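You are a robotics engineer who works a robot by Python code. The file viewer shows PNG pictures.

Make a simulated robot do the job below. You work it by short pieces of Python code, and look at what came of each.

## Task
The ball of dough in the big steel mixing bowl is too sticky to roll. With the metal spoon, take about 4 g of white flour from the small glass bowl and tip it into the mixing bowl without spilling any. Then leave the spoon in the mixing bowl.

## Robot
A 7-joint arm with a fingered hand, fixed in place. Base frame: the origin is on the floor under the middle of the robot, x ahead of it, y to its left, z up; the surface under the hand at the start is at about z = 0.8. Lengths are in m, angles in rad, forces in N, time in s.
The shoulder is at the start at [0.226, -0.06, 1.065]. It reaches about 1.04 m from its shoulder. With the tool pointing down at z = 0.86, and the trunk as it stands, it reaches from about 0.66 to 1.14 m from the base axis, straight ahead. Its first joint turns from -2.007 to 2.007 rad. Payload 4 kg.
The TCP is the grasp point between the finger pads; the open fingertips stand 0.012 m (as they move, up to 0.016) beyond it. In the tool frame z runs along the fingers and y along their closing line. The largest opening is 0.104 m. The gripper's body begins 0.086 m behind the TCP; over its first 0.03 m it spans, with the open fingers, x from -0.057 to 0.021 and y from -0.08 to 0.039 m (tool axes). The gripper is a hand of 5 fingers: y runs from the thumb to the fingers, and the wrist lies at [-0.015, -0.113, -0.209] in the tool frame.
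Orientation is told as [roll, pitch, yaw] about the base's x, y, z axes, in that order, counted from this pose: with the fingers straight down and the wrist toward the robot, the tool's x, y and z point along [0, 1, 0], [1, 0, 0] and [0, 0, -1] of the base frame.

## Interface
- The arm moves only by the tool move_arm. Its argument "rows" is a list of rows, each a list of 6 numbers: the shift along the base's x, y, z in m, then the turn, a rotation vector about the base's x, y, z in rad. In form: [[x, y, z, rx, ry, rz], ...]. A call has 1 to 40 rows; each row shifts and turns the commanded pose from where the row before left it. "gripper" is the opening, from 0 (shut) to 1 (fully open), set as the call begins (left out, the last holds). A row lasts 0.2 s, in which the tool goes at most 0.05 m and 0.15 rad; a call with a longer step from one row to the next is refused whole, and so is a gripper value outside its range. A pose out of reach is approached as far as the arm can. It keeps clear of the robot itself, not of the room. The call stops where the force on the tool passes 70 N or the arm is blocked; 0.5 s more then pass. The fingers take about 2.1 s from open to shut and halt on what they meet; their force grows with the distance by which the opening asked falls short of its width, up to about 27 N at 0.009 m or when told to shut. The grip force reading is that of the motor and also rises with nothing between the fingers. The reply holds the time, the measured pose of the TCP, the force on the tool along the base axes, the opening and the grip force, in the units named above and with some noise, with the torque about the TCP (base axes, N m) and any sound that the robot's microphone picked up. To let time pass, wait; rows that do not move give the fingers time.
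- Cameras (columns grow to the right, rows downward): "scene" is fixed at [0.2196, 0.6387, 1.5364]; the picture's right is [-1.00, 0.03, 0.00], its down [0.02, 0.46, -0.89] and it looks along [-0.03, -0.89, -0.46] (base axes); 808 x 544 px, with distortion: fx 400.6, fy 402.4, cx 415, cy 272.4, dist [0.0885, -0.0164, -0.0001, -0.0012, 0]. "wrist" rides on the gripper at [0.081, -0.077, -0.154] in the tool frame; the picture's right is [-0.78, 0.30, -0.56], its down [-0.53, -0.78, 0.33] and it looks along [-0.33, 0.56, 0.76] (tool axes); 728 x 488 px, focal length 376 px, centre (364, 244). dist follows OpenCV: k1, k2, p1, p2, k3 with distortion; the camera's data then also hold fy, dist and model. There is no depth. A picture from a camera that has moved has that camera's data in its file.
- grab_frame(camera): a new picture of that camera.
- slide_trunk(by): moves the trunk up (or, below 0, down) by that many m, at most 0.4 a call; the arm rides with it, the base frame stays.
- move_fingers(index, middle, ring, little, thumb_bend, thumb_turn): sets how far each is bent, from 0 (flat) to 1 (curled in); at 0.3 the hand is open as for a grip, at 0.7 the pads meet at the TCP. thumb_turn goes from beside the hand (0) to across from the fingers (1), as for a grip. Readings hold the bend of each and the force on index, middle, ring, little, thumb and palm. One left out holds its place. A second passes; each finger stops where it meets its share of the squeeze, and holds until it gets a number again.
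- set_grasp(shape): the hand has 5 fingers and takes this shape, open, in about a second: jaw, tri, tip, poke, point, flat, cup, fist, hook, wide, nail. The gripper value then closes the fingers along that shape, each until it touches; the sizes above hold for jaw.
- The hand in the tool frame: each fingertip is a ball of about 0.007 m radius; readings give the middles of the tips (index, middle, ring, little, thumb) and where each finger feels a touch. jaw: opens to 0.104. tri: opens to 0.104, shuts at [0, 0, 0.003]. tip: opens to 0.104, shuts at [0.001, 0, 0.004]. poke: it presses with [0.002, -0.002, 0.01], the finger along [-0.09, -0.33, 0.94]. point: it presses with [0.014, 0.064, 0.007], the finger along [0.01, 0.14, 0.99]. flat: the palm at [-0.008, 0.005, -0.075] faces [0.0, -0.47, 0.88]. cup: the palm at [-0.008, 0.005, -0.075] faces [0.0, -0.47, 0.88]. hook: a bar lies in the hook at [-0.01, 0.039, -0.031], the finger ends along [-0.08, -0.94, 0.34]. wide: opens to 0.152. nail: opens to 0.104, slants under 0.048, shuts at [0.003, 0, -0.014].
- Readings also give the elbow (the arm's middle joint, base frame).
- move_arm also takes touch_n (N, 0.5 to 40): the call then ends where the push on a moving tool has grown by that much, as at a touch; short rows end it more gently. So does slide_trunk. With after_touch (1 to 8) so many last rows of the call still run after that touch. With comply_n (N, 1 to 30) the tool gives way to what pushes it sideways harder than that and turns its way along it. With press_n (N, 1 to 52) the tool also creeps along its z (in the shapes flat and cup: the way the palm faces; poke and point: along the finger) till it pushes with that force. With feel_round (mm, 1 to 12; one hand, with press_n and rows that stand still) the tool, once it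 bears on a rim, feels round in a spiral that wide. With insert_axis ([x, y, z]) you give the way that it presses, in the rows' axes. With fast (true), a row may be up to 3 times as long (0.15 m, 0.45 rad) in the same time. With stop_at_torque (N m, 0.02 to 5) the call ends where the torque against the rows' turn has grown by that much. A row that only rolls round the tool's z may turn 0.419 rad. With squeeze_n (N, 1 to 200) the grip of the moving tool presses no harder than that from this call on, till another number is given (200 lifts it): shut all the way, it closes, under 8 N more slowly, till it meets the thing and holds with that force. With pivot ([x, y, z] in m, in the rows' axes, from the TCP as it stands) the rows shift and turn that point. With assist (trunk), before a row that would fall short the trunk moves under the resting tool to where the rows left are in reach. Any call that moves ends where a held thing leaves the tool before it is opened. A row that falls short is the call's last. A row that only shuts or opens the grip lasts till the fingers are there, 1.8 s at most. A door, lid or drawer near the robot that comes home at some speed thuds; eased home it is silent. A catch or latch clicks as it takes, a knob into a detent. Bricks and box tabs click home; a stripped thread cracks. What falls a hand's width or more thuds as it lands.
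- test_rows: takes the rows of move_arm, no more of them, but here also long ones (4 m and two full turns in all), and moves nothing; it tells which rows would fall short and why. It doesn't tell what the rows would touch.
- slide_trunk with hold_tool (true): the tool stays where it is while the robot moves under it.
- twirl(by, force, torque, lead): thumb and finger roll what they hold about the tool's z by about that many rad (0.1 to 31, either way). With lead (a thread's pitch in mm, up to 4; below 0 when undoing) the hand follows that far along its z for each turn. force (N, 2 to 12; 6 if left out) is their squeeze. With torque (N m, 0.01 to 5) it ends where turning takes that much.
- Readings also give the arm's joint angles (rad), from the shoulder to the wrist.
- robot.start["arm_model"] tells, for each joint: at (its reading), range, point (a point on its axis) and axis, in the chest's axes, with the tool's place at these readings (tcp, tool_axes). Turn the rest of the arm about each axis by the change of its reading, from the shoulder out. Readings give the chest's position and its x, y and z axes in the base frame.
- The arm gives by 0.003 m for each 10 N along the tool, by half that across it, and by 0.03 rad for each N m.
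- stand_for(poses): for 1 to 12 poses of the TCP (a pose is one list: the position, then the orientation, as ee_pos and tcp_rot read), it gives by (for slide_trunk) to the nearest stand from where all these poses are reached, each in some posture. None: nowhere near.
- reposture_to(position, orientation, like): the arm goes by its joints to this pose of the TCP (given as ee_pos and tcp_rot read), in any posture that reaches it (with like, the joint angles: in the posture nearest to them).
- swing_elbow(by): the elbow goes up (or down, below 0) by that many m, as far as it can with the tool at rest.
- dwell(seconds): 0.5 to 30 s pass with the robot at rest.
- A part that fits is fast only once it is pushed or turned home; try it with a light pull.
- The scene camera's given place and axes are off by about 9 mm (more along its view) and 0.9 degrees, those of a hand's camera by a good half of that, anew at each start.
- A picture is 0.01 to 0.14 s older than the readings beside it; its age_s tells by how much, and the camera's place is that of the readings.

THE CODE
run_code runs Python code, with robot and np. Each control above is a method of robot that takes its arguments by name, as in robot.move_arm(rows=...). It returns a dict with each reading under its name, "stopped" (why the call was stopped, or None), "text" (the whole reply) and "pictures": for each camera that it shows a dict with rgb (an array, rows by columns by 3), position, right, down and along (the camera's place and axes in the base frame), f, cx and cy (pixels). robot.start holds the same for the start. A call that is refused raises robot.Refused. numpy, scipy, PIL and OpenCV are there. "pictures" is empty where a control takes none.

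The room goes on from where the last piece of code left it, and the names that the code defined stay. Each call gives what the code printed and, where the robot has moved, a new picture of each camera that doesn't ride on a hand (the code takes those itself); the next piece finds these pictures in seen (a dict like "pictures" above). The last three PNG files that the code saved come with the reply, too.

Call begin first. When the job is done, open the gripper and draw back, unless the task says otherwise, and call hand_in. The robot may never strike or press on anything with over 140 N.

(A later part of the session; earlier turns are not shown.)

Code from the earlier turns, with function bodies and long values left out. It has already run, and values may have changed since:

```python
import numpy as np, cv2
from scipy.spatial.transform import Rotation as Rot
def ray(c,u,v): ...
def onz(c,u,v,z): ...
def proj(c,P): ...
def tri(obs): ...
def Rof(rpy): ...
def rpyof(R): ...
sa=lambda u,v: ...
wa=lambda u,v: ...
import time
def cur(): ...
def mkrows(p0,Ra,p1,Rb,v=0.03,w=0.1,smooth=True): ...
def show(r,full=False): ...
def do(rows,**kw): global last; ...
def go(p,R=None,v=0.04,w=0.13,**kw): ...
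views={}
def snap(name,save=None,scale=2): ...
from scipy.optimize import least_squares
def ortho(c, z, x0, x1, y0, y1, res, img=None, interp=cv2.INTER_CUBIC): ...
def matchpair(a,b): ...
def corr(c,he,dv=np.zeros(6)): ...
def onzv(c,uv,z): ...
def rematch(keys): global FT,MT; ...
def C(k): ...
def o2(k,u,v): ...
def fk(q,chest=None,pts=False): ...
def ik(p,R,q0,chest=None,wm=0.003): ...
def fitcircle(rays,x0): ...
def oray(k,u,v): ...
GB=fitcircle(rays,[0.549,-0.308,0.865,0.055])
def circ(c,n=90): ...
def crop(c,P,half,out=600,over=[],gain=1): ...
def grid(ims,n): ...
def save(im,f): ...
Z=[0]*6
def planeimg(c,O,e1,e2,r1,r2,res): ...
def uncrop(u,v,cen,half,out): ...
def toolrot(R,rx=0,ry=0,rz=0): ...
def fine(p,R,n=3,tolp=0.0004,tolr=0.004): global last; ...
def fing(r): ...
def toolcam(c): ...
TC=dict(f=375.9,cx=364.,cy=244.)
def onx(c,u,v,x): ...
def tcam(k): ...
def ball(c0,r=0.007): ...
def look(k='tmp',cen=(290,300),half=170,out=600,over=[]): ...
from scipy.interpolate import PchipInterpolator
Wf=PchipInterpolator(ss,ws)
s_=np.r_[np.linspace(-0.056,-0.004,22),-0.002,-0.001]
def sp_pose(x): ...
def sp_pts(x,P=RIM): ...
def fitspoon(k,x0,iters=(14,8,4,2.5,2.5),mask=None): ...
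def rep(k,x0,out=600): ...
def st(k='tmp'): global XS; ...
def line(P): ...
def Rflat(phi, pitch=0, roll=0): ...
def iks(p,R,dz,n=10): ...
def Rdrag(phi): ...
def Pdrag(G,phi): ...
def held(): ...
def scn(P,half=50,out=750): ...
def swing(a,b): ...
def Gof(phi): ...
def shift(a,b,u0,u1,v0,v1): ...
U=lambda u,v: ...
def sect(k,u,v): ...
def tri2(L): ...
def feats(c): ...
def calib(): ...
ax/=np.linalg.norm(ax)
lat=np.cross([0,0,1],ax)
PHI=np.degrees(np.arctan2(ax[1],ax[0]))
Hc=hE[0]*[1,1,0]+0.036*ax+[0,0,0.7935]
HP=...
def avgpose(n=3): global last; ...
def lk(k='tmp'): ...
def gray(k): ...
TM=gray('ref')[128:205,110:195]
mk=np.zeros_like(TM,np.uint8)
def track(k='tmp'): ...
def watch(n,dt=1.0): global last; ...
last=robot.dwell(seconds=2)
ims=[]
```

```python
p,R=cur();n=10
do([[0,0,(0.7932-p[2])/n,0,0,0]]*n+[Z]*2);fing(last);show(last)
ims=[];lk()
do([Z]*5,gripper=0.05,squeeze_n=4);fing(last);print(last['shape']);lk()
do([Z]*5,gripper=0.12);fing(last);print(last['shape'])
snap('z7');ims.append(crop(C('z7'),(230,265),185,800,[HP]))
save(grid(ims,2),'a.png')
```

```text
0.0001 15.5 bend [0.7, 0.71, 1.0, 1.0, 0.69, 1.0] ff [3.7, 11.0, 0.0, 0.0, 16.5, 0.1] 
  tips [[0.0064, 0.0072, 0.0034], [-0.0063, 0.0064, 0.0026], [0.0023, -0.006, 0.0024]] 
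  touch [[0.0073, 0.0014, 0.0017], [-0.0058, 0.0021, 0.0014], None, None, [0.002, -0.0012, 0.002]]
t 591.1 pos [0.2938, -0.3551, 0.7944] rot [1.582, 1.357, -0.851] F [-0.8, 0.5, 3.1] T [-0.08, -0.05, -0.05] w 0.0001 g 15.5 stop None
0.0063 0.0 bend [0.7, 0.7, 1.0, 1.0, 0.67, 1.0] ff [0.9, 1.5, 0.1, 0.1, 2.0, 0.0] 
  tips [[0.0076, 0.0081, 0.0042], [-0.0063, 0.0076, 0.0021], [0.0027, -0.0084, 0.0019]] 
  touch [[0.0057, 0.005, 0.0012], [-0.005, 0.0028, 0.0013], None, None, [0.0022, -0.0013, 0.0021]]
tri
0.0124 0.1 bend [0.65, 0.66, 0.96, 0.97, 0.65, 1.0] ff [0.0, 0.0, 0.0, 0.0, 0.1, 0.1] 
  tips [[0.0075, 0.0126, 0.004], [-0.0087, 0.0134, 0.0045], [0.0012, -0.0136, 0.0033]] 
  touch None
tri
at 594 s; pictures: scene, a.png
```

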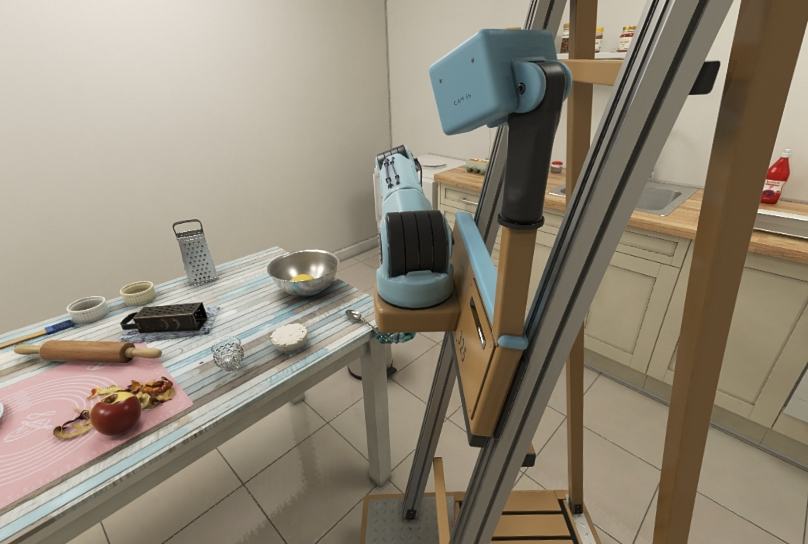

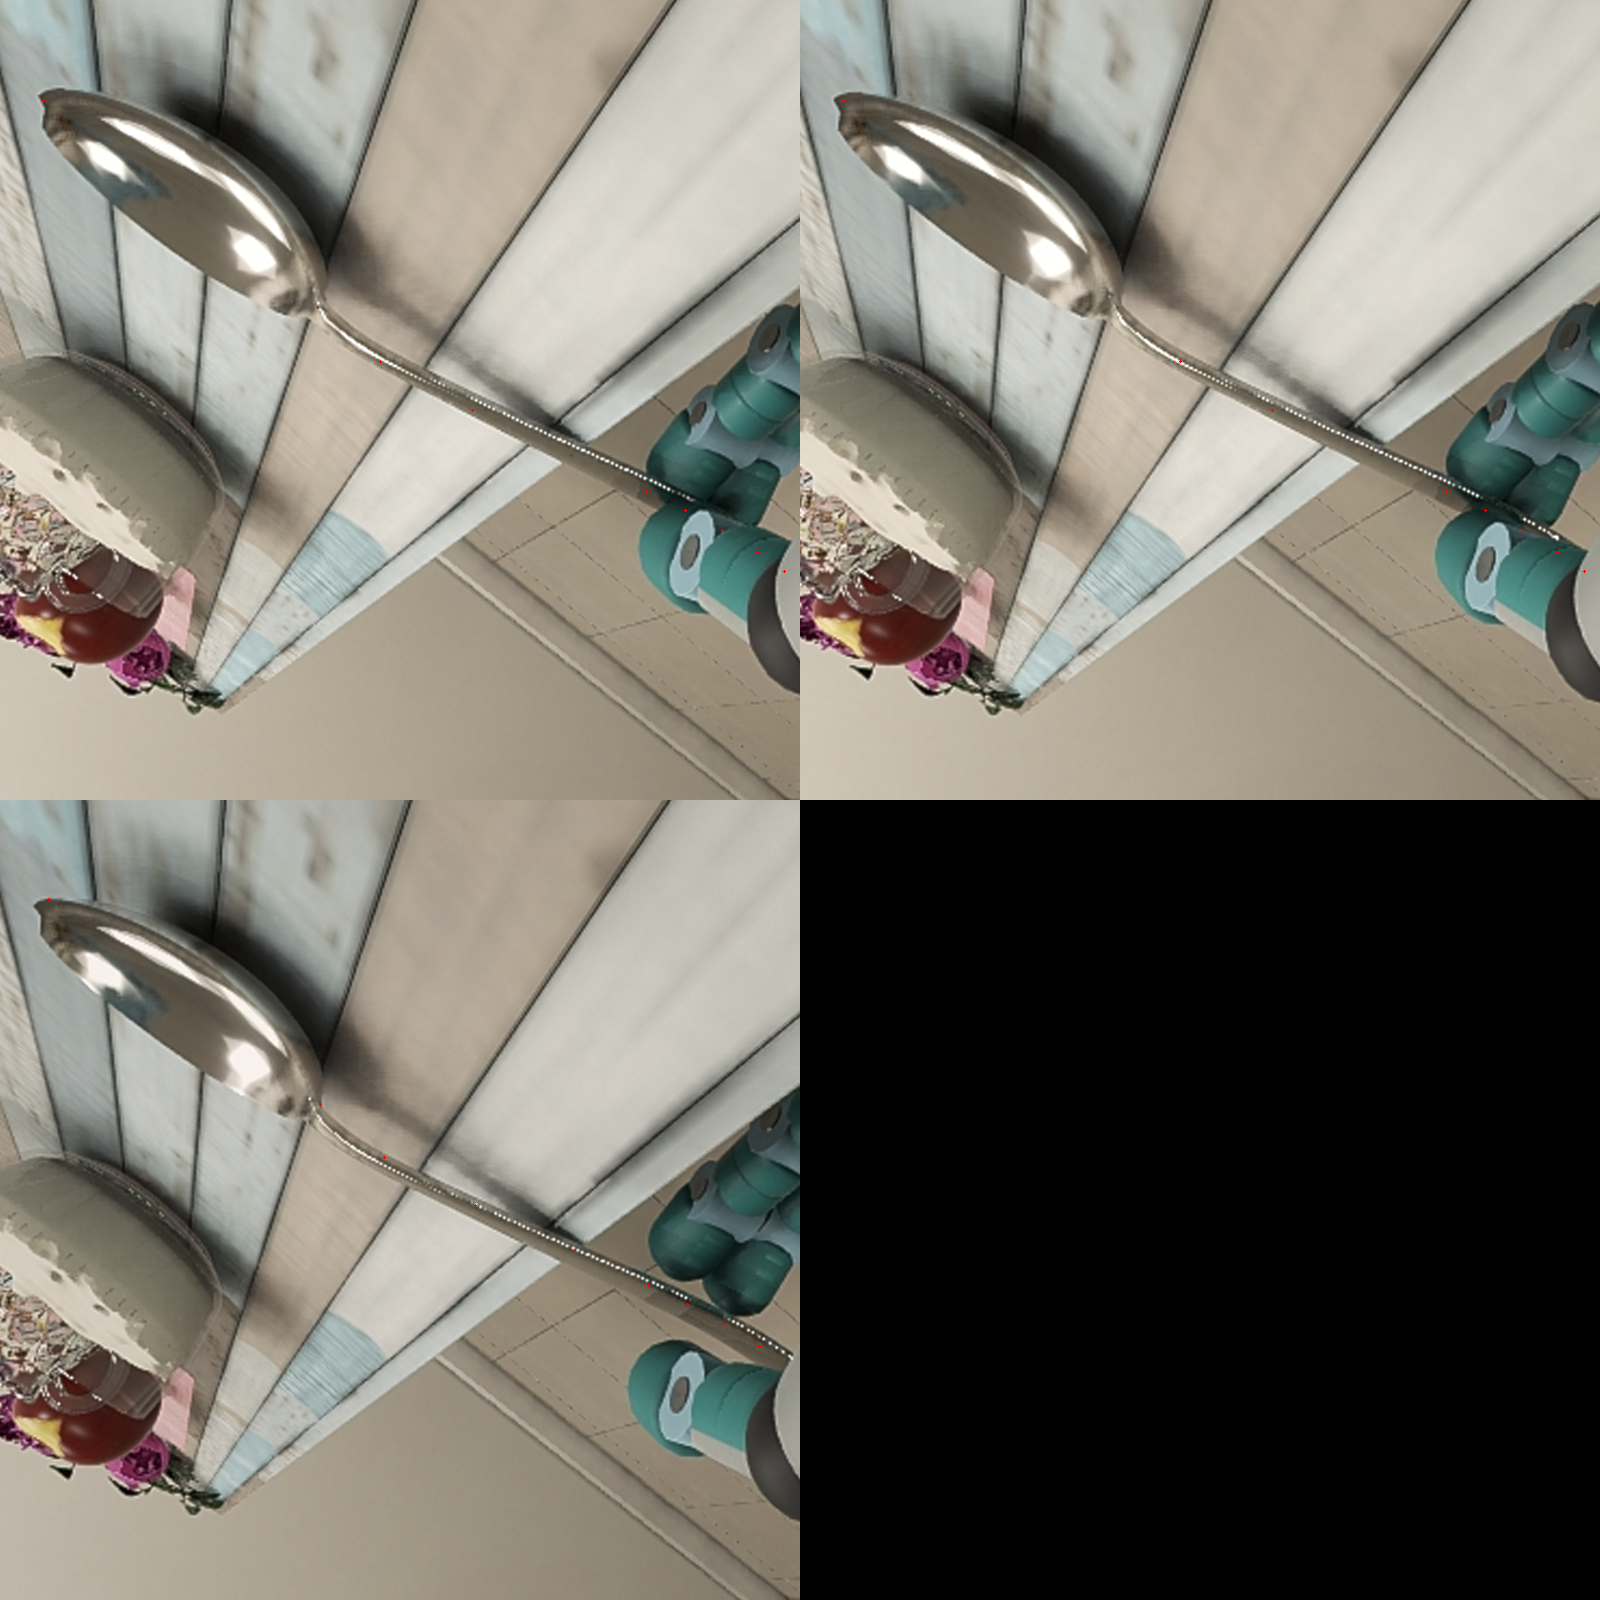

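```python
do([Z]*4,gripper=0.25);fing(last)
for i in range(5):
    p,R=avgpose();h=R.T@(Hc-p);print(h*1000,p)
    e=h-np.array([0,-0.0007,0.0028])
    if abs(e[2])<0.0007 and abs(e[1])<0.001 and abs(e[0])<0.002: break
    do([list(np.r_[0.6*R@e,0,0,0]),Z])
do([Z]*5,gripper=0.06,squeeze_n=4);do([Z]*6,gripper=0.0);fing(last)
for sq in (10,18,200):
    do([Z]*6,squeeze_n=sq);last=robot.dwell(seconds=1);fing(last);snap('tmp');print(last['mean force'],track())
ims=[];lk();save(ims[0],'a.png')
```

```text
0.0253 0.2 bend [0.6, 0.6, 0.95, 0.96, 0.6, 1.0] ff [0.1, 0.0, 0.0, 0.0, 0.1, 0.1] 
  tips [[0.0075, 0.0196, 0.0037], [-0.0074, 0.0194, 0.004], [0.0005, -0.0211, 0.0027]] 
  touch None
[-0.0564  0.504   3.719 ] [ 0.2933 -0.355   0.794 ]
[-0.1367 -0.4356  1.7139] [ 0.295  -0.3539  0.7931]
[-0.1367 -0.4356  1.7139] [ 0.295  -0.3539  0.7931]
[-0.8889 -1.3425  3.2994] [ 0.2944 -0.3556  0.7924]
0.0 4.2 bend [0.69, 0.7, 0.99, 1.0, 0.7, 1.0] ff [3.0, 1.7, 0.0, 0.0, 4.9, 0.0] 
  tips [[0.0091, 0.0047, 0.0051], [-0.0088, 0.0056, 0.0043], [0.0003, -0.008, 0.0032]] 
  touch [[0.0086, 0.0003, 0.0041], [-0.0088, -0.0002, 0.0048], None, None, [0.0001, -0.002, 0.0041]]
0.0 10.1 bend [0.69, 0.7, 1.0, 1.0, 0.7, 1.0] ff [5.3, 4.6, 0.1, 0.0, 10.6, 0.1] 
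  tips [[0.0091, 0.0047, 0.0051], [-0.0088, 0.0056, 0.0043], [-0.0001, -0.007, 0.0028]] 
  touch [[0.0078, -0.0003, 0.0033], [-0.009, 0.0009, 0.0028], None, None, [-0.0004, -0.0016, 0.0023]]
[-0.5, -0.05, 0.43] (np.float32(-12.1), np.float32(12.1), 0.93)
0.0 18.0 bend [0.7, 0.71, 1.0, 1.0, 0.7, 1.0] ff [8.6, 8.5, 0.0, 0.0, 18.0, 0.1] 
  tips [[0.0069, 0.0057, 0.0043], [-0.0106, 0.0048, 0.0036], [-0.0011, -0.007, 0.0029]] 
  touch [[0.007, -0.0004, 0.0047], [-0.0104, 0.0014, 0.0038], None, None, [-0.001, -0.0024, 0.0029]]
[-0.25, -0.17, 0.83] (np.float32(-8.2), np.float32(15.9), 0.91)
0.0 27.1 bend [0.7, 0.71, 1.0, 1.0, 0.71, 1.0] ff [15.5, 12.4, 0.1, 0.0, 27.2, 0.0] 
  tips [[0.0096, 0.0038, 0.004], [-0.0106, 0.0048, 0.0036], [-0.0018, -0.0064, 0.0026]] 
  touch [[0.0093, -0.0001, 0.0041], [-0.0104, 0.0007, 0.0038], None, None, [-0.0004, -0.0016, 0.0022]]
[0.21, -0.15, -0.38] (np.float32(-11.7), np.float32(16.8), 0.91)
at 614 s; pictures: scene, a.png
```

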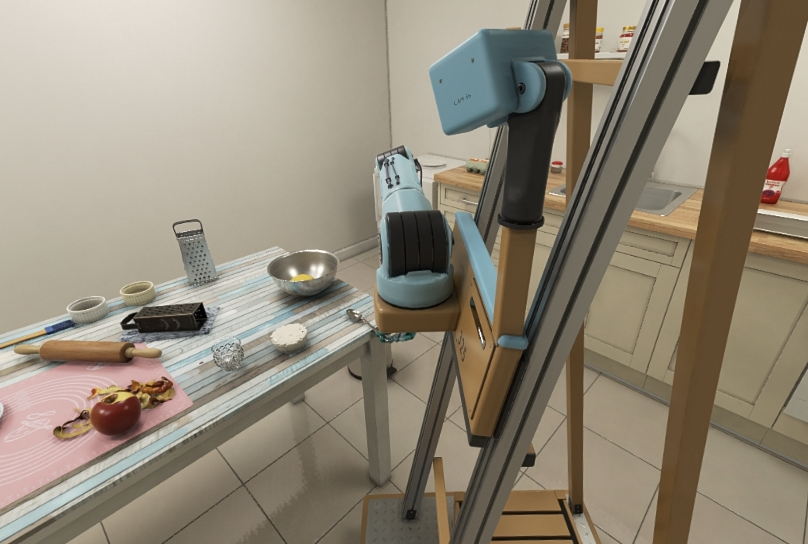

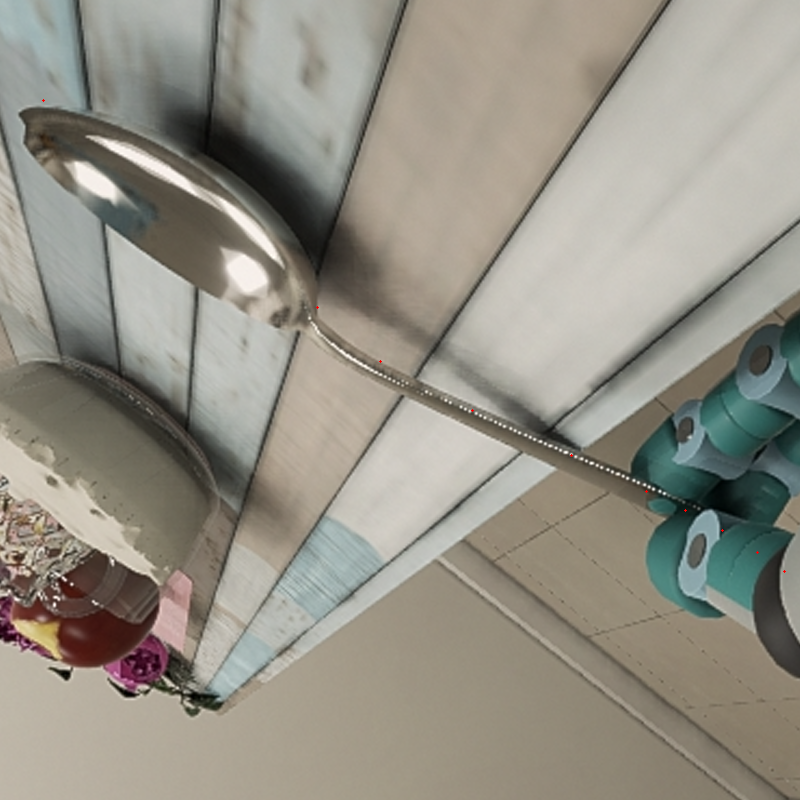

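```python
def track(k='tmp'):
    g=gray(k);r=cv2.matchTemplate(g[88:245,70:235],TM,cv2.TM_CCOEFF_NORMED,mask=mk);r[~np.isfinite(r)]=0
    _,mx,_,(i,j)=cv2.minMaxLoc(r)
    if 0<i<r.shape[1]-1 and 0<j<r.shape[0]-1:
        di=0.5*(r[j,i-1]-r[j,i+1])/(r[j,i-1]-2*mx+r[j,i+1]);dj=0.5*(r[j-1,i]-r[j+1,i])/(r[j-1,i]-2*mx+r[j+1,i])
    else: di=dj=0
    return round(float(i-40+di),1),round(float(j-40+dj),1),round(mx,2)
for i in range(3):
    do([[0,0,0.002,0,0,0]]*2+[Z]*2);snap('tmp');print(last['ee_pos'][2],last['finger forces'],track(),last['stopped'])
watch(40)
ims=[];lk();save(ims[0],'a.png');fing(last)
```

```text
0.7959 [15.3, 12.5, 0.0, 0.1, 27.2, 0.0] (-13.0, 17.1, 0.9) None
0.801 [15.8, 11.9, 0.1, 0.0, 27.3, 0.1] (-12.6, 17.7, 0.91) None
0.8053 [15.9, 11.8, 0.1, 0.0, 27.3, 0.0] (-12.5, 17.7, 0.91) None
617.4 -10.9 15.8 0.92 16.7 11.5 27.8 26.9 [0.7, 0.71, 1.0, 1.0, 0.71, 1.0]
624.4 -8.2 10.1 0.94 16.8 11.1 27.5 27.2 [0.7, 0.71, 1.0, 1.0, 0.71, 1.0]
626.4 -7.2 7.2 0.95 15.6 11.2 26.4 27.1 [0.7, 0.71, 1.0, 1.0, 0.71, 1.0]
628.4 -6.7 8.8 0.94 15.5 11.5 26.5 27.6 [0.7, 0.71, 1.0, 1.0, 0.7, 1.0]
632.4 -7.7 11.8 0.93 15.5 11.8 26.7 27.0 [0.7, 0.71, 1.0, 1.0, 0.7, 1.0]
639.4 -8.0 10.0 0.94 15.6 11.7 26.9 27.5 [0.7, 0.71, 1.0, 1.0, 0.7, 1.0]
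642.4 -10.6 13.8 0.92 16.3 11.9 27.7 26.7 [0.7, 0.71, 1.0, 1.0, 0.7, 1.0]
648.4 -7.2 10.1 0.94 16.3 11.2 27.0 26.8 [0.7, 0.71, 1.0, 1.0, 0.7, 1.0]
655.4 -10.2 16.1 0.91 15.6 11.6 26.8 27.3 [0.7, 0.71, 1.0, 1.0, 0.7, 1.0]
656.4 -9.1 17.9 0.92 16.6 10.9 26.9 26.8 [0.7, 0.7, 1.0, 1.0, 0.7, 1.0]
0.0 26.8 bend [0.7, 0.7, 1.0, 1.0, 0.7, 1.0] ff [16.6, 10.9, 0.0, 0.0, 26.9, 0.0] 
  tips [[0.0076, 0.0032, 0.0043], [-0.0089, 0.0052, 0.0037], [-0.0015, -0.006, 0.0027]] 
  touch [[0.008, 0.0003, 0.0035], [-0.0086, 0.0014, 0.0031], None, None, [-0.0011, -0.0016, 0.0036]]
at 656 s; pictures: scene, a.png
```

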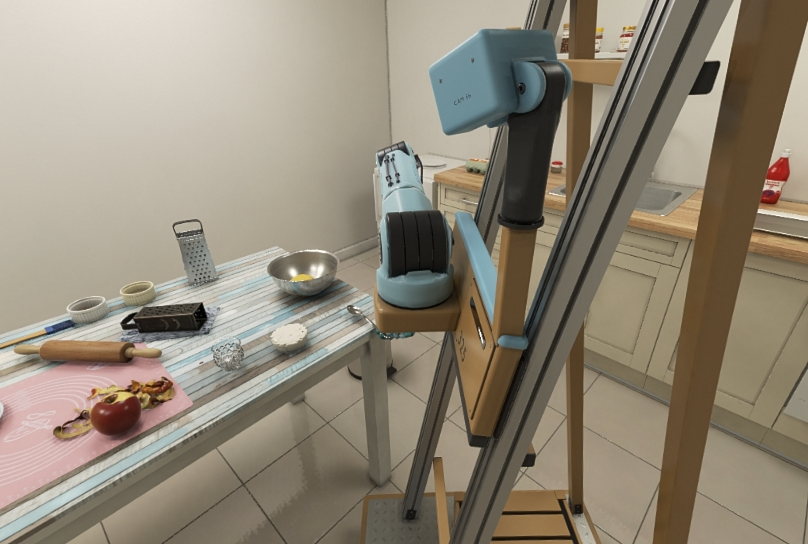

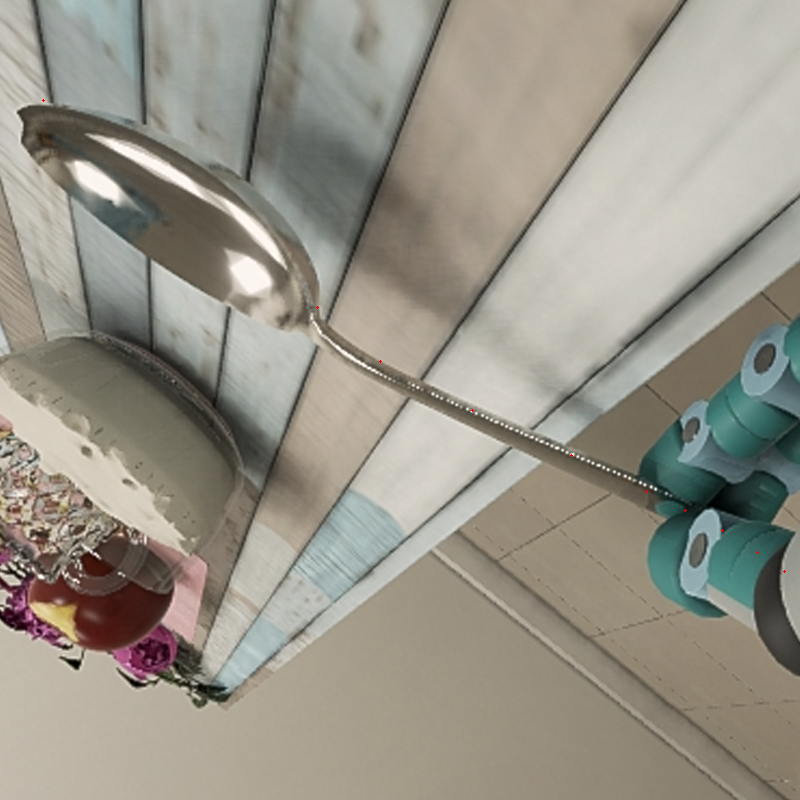

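```python
p,R=cur();go(p+[0,0,0.10],R,v=0.02)
Rl=Rflat(-20,11)
go([0.36,-0.30,0.92],Rl,v=0.02,w=0.06);fing(last);print(last['joint angles'])
last=robot.dwell(seconds=0.5);snap('a1','a.png');print(track('a1'))
```

```text
t 658.5 pos [0.2932, -0.3541, 0.9052] rot [1.575, 1.353, -0.859] F [-0.4, -0.3, 0.3] T [0.07, 0.05, 0.04] w 0.0 g 26.9 stop None
t 661.7 pos [0.3603, -0.2994, 0.9193] rot [1.572, 1.38, -0.353] F [0.0, -0.3, -0.7] T [-0.01, 0.02, 0.01] w 0.0 g 27.2 stop None
0.0 27.2 bend [0.7, 0.71, 1.0, 1.0, 0.7, 1.0] ff [16.4, 11.4, 0.0, 0.0, 27.4, 0.1] 
  tips [[0.0083, 0.0035, 0.0048], [-0.0089, 0.0052, 0.0037], [-0.0015, -0.006, 0.0027]] 
  touch [[0.0077, 0.0, 0.0035], [-0.0087, 0.002, 0.003], None, None, [0.0002, -0.0014, 0.0026]]
[1.107, 1.08, -0.372, 2.105, 0.906, 1.175, -0.503]
(-25.0, 9.0, 0.62)
at 662 s; pictures: scene, a.png
```

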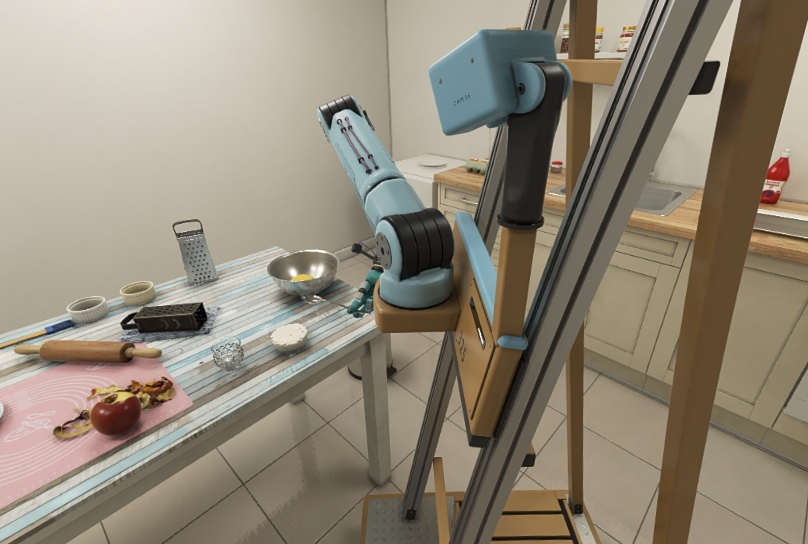

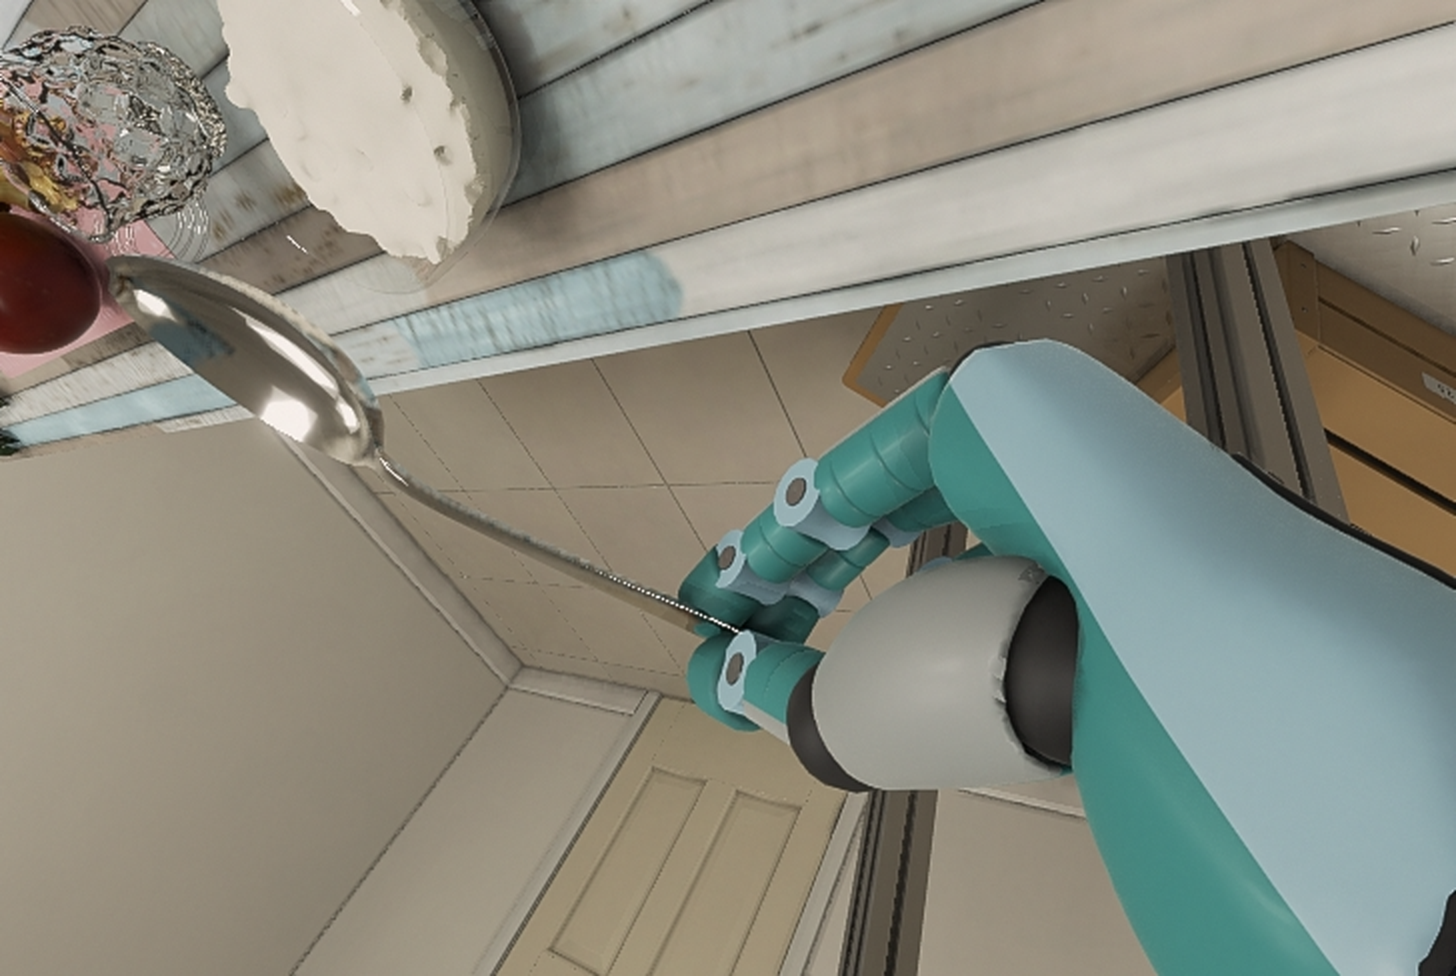

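```python
tt=np.array([0,0.012,0.02,0.03,0.04,0.05,0.068,0.09,0.11,0.118,0.126,0.187]);zz=np.array([0.7901,0.7897,0.7904,0.7919,0.7941,0.7966,0.8015,0.808,0.8125,0.8133,0.8122,0.8147])
HS=np.c_[tt-0.187,0*tt,zz-0.8147]   # spoon frame: origin tip, z up, rim about level
Zr=PchipInterpolator([-0.061,-0.045,-0.03,-0.012,0],[-0.0025,-0.0033,-0.003,-0.0018,0.0])
RIM=np.r_[np.c_[s_,Wf(s_),Zr(s_)],[[0,0,0]],np.c_[s_,-Wf(s_),Zr(s_)][::-1]]
RS0=Rflat(PHI-6,12.3).T@np.c_[ax,lat,[0,0,1]]
def sp_pose(x):
    R=RS0@Rot.from_rotvec(x[:3]).as_matrix();s=-0.151+x[3]
    g=np.array([s,0,np.interp(s,HS[:,0],HS[:,2])]);return R,np.array([0,-0.0005,0.0033])-R@g
def fit2(tip,neck,roll=0):
    def r(y): return np.r_[(proj(TC,sp_pts(y,HS[[-1,-2]]))-[tip,neck]).ravel(),(y[0]-roll)*100,y[3]/0.003]
    s=least_squares(r,np.zeros(4));print('rpy',np.degrees(s.x[:3]).round(1),'slide',s.x[3].round(4),s.fun.round(1),'tip in tool',sp_pose(s.x)[1]);return s.x
x=fit2(uncrop(30,70,(250,290),200,800),uncrop(287,266,(250,290),200,800))
im0=crop(tcam('z0'),(130,190),90,800,[sp_pts(x),sp_pts(x,HS)])
XS=fit2((110/2-.25,263/2-.25),(378/2-.25,460/2-.25))
im1=crop(tcam('a1'),(130,190),90,800,[sp_pts(XS),sp_pts(XS,HS)])
save(grid([im0,im1],2),'a.png')
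FS=np.array([GB[0],GB[1],0.843,0.048]);BT=np.array([GB[0],GB[1],0.806,0.038])
save(grid([crop(C(k),np.array([GB[0],GB[1],0.835]),h,600,[circ(GB,48),circ(FS,48),circ(BT,48)],1.6) for k,h in [('y2',90),('w2',90),('a1',120),('x1',70),('s4',100),('t1',85)]],3),'b.png');print(GB)
```

```text
rpy [ 0.  -0.2 -1.2] slide 0.0014 [ 0.1 -0.1 -0.2  0.1  0.   0.5] tip in tool [0.1502 0.0101 0.0159]
rpy [-0.1 -2.1 -1.3] slide 0.0014 [-0.4  0.6  0.7 -1.2 -0.1  0.5] tip in tool [0.1505 0.0049 0.0155]
[ 0.5503 -0.3084  0.8562  0.0532]
at 662 s; pictures: a.png, b.png
```

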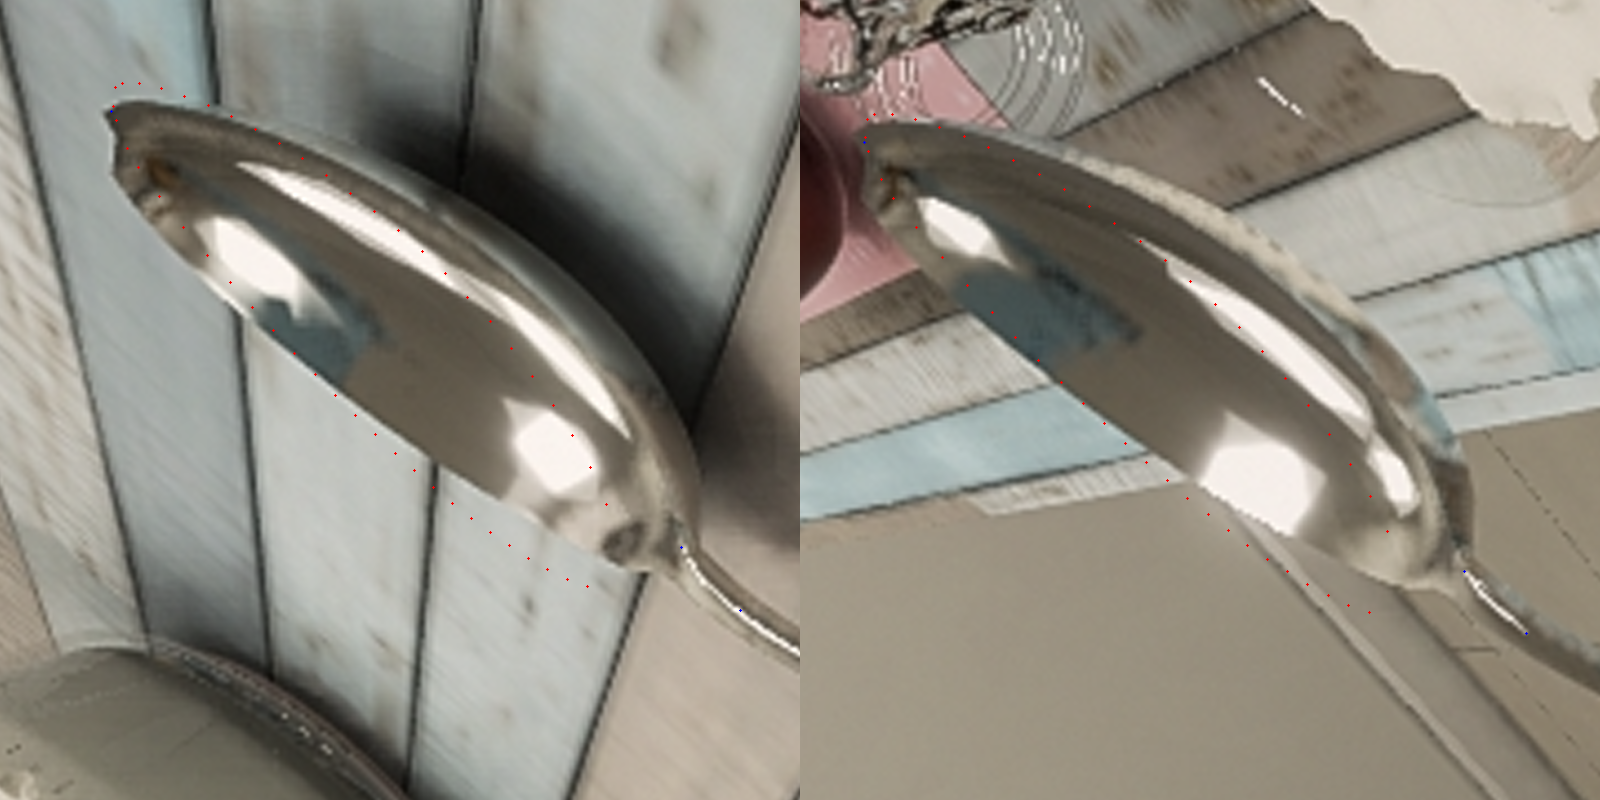

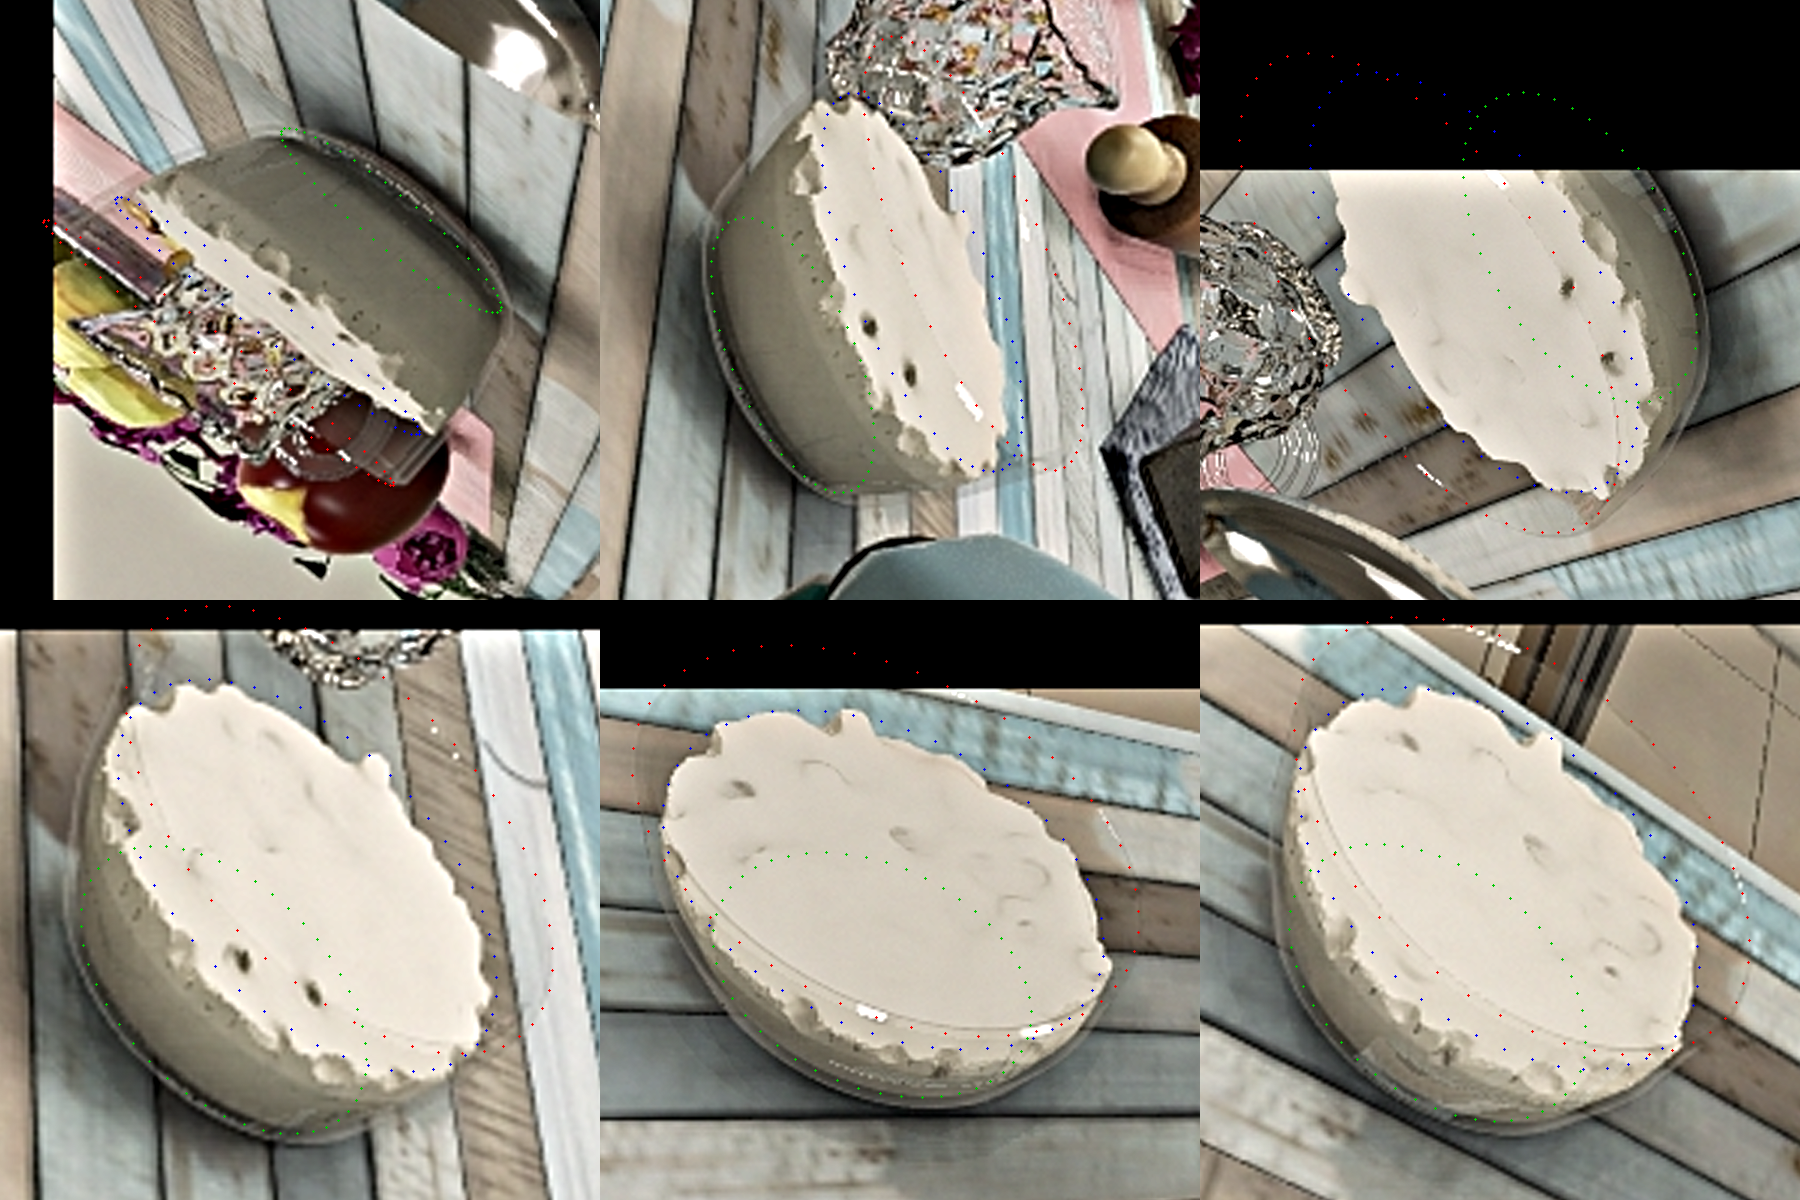

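```python
HD=-20.
def Rsp(head,pitch,roll=0):
    return Rot.from_euler('ZYX',[head,pitch,roll],degrees=True).as_matrix()  # pitch>0: tip down
def tcp_for(pt,head,pitch,roll=0,ref=np.zeros(3)):
    Rs,ts=sp_pose(XS);R=Rsp(head,pitch,roll)@Rs.T
    return np.array(pt)-R@(ts+Rs@ref),R
def spoon_now():
    p,R=cur();Rs,ts=sp_pose(XS);return p+R@ts,Rot.from_matrix(R@Rs).as_euler('ZYX',degrees=True)
p1,R1=tcp_for([0.50,-0.42,0.895],HD,0);print(p1)
go(p1,R1,v=0.02,w=0.06);print(spoon_now())
last=robot.dwell(seconds=1);snap('ref2')
g=gray('ref2');TM=g[128:240,52:200].copy()
mk=np.zeros_like(TM,np.uint8);cv2.ellipse(mk,(70,52),(80,19),37,0,360,255,-1)
def track(k='tmp'):
    g=gray(k);r=cv2.matchTemplate(g[88:280,12:240],TM,cv2.TM_CCOEFF_NORMED,mask=mk);r[~np.isfinite(r)]=0
    _,mx,_,(i,j)=cv2.minMaxLoc(r);return i-40,j-40,round(mx,2)
def weigh(n,store):
    global last
    for i in range(n):
        last=robot.dwell(seconds=30);store.append(last['mean force']);snap('tmp');print(last['time'],last['mean force'],track(),last['finger forces'][:2],last['touch'][0],last['touch'][1],last['touch'][4])
    a=np.array(store);print('n',len(a),'mean',a.mean(0),'se',a.std(0,ddof=1)/np.sqrt(len(a)))
B0=[];t=time.time();weigh(4,B0);print(time.time()-t)
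save(grid([crop(tcam(k),(230,240),190,800,[sp_pts(XS),sp_pts(XS,HS)]) for k in('ref2','tmp')],2),'a.png')
```

```text
[ 0.3581 -0.3719  0.8733]
t 664.2 pos [0.3596, -0.3735, 0.8735] rot [1.579, 1.394, -0.419] F [0.2, 0.2, -0.2] T [-0.02, 0.05, -0.01] w 0.0 g 26.6 stop None
(array([ 0.5017, -0.4211,  0.8951]), array([-19.7702,   0.0108,   0.2332]))
695.2 [-0.01, 0.05, -0.43] (1, 0, 0.97) [16.1, 11.8] [0.0083, -0.0012, 0.0041] [-0.0091, 0.001, 0.0027] [0.0002, -0.0018, 0.003]
725.2 [-0.04, -0.04, -0.43] (1, 1, 0.98) [16.1, 11.6] [0.0079, 0.0002, 0.005] [-0.0093, 0.0012, 0.003] [0.0, -0.0028, 0.0032]
755.2 [0.02, 0.02, -0.47] (-2, 3, 0.98) [15.2, 11.5] [0.0088, -0.0001, 0.0042] [-0.0071, 0.0008, 0.0027] [-0.0002, -0.0019, 0.003]
785.2 [0.02, 0.04, -0.42] (8, -7, 0.81) [15.3, 11.3] [0.0081, 0.0011, 0.0044] [-0.0089, 0.0006, 0.0031] [-0.0015, -0.0014, 0.0036]
n 4 mean [-0.0025  0.0175 -0.4375] se [0.0144 0.0202 0.0111]
115.67665958404541
at 785 s; pictures: scene, a.png
```

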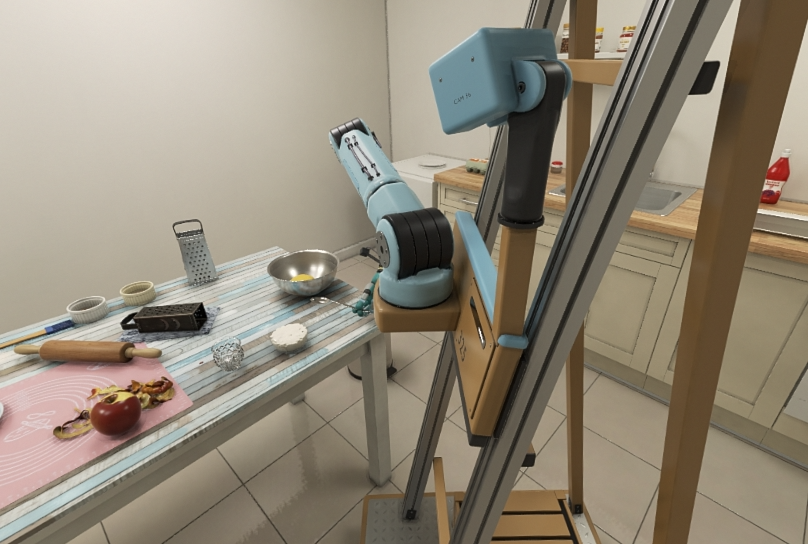

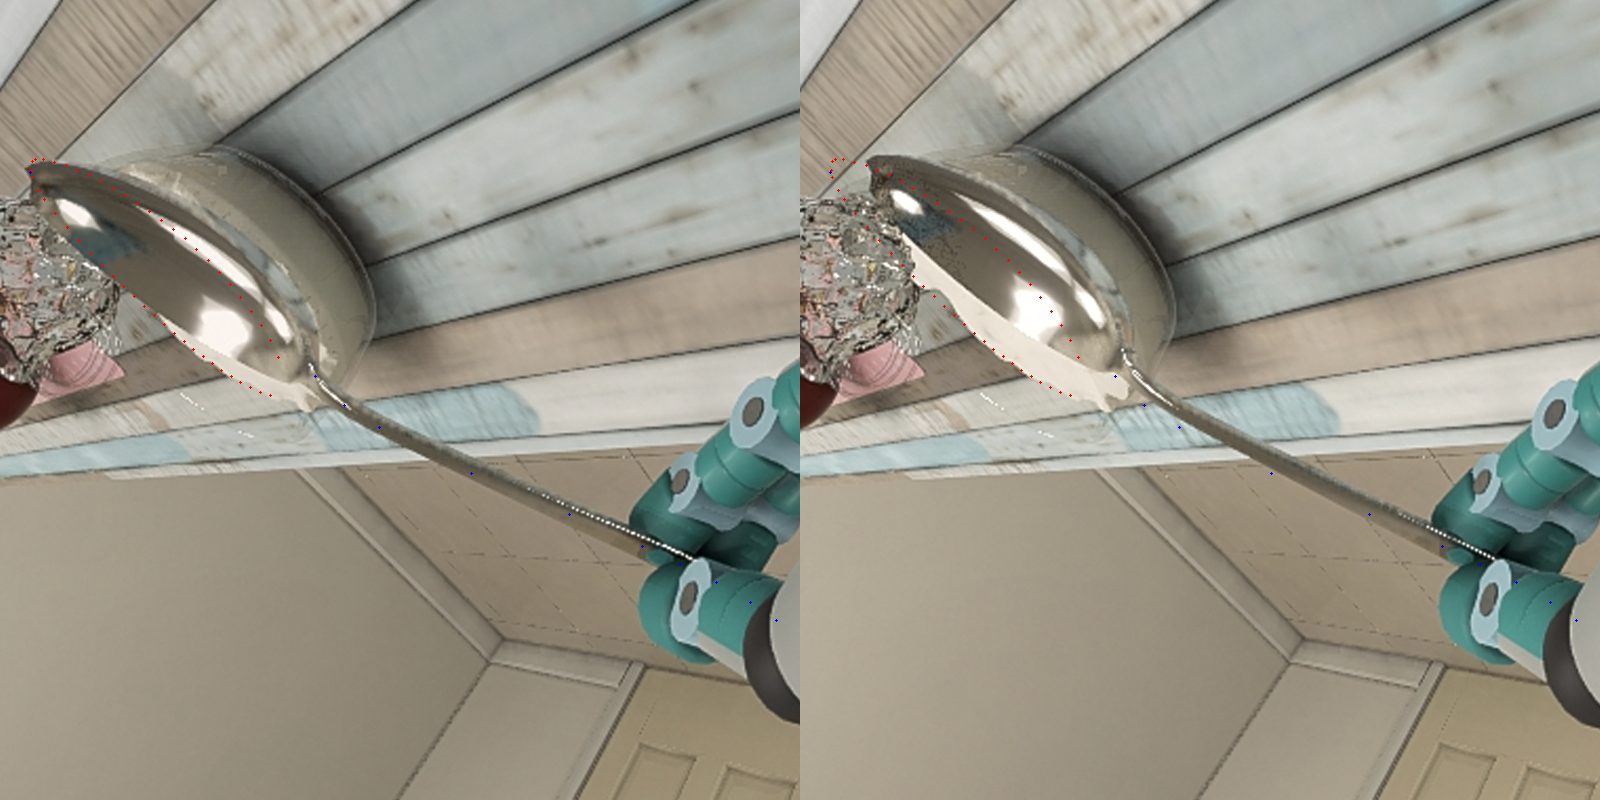

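```python
U2=lambda u,v:uncrop(u,v,(230,240),190,800)
xa=fit2(U2(27,166),U2(311,373));xb=fit2(U2(67,158),U2(325,358))
views['ref3']=views['tmp']
class PT:
    def __init__(s,k,tip,neck):
        g=gray(k);s.T=[];s.P=[tip,neck]
        for (u,v),(a,b,c,d) in zip(s.P,[(-3,22,-3,20),(-14,14,-14,12)]):
            u0,v0=int(u)+a,int(v)+c;s.T.append((g[v0:int(v)+d,u0:int(u)+b].copy(),u0,v0))
    def __call__(s,k):
        g=gray(k);out=[];q=[]
        for (T,u0,v0),P,m in zip(s.T,s.P,(34,20)):
            r=cv2.matchTemplate(g[v0-m:v0+m+T.shape[0],u0-m:u0+m+T.shape[1]],T,cv2.TM_CCOEFF_NORMED)
            r=cv2.resize(r,None,fx=4,fy=4,interpolation=cv2.INTER_CUBIC);_,mx,_,(i,j)=cv2.minMaxLoc(r)
            out.append((P[0]+(i+.5)/4-.5-m,P[1]+(j+.5)/4-.5-m));q.append(round(mx,2))
        return out,q
pt=PT('ref3',U2(67,158),U2(325,358))
ims=[]
def weigh(n,store,lim=7,dt=30):
    global last,XS
    for i in range(n):
        last=robot.dwell(seconds=dt);store.append(last['mean force']);snap('tmp');o,q=pt('tmp')
        print(last['time'],last['mean force'][2],q,last['finger forces'][:2],end=' ');x=fit2(*o);ims.append(crop(tcam('tmp'),(230,240),190,450,[sp_pts(x,HS)]))
        if abs(np.degrees(x[2]))>lim or abs(x[3])>0.008 or last['finger forces'][4]<15: print('stop');break
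    a=np.array(store);print('n',len(a),'mean',a.mean(0),'se',a.std(0,ddof=1)/np.sqrt(len(a)))
weigh(6,B0);save(grid(ims,3),'a.png')
```

```text
rpy [-0.  -2.  -1.5] slide 0.0006 [-0.2  0.2  0.2 -0.5 -0.   0.2] tip in tool [0.1514 0.0053 0.015 ]
rpy [0.  1.3 0.3] slide 0.0006 [ 0.2 -0.3 -0.4  0.6  0.   0.2] tip in tool [0.1503 0.0139 0.0198]
815.2 -0.42 [0.88, 0.8] [16.0, 11.2] rpy [ 0.  -0.5 -1.1] slide -0.0002 [ 0.1 -0.2 -0.2  0.4  0.  -0.1] tip in tool [0.1518 0.0092 0.0163]
845.2 -0.47 [0.89, 0.83] [16.3, 11.2] rpy [ 0.  -0.4 -0. ] slide 0.0004 [ 0.1 -0.2 -0.2  0.3  0.   0.1] tip in tool [0.151  0.0094 0.019 ]
875.2 -0.44 [0.92, 0.83] [16.4, 11.3] rpy [ 0.   0.3 -0.2] slide 0.0002 [ 0.1 -0.2 -0.2  0.4  0.   0.1] tip in tool [0.1511 0.0112 0.0186]
905.2 -0.44 [0.86, 0.79] [15.2, 11.9] rpy [ 0.  -0.8 -0.8] slide 0.0001 [ 0.3 -0.4 -0.4  0.7  0.   0. ] tip in tool [0.1516 0.0084 0.017 ]
935.2 -0.45 [0.85, 0.7] [16.7, 11.4] rpy [ 0.  -1.3 -1.2] slide -0.0004 [ 0.2 -0.3 -0.3  0.5  0.  -0.1] tip in tool [0.1522 0.0072 0.0159]
965.2 -0.42 [0.85, 0.71] [16.4, 11.3] rpy [ 0.  -0.8 -0.2] slide -0.0007 [ 0.2 -0.3 -0.3  0.6  0.  -0.2] tip in tool [0.1522 0.0085 0.0186]
n 10 mean [-0.007  0.007 -0.439] se [0.0102 0.0133 0.006 ]
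at 965 s; pictures: scene, a.png
```

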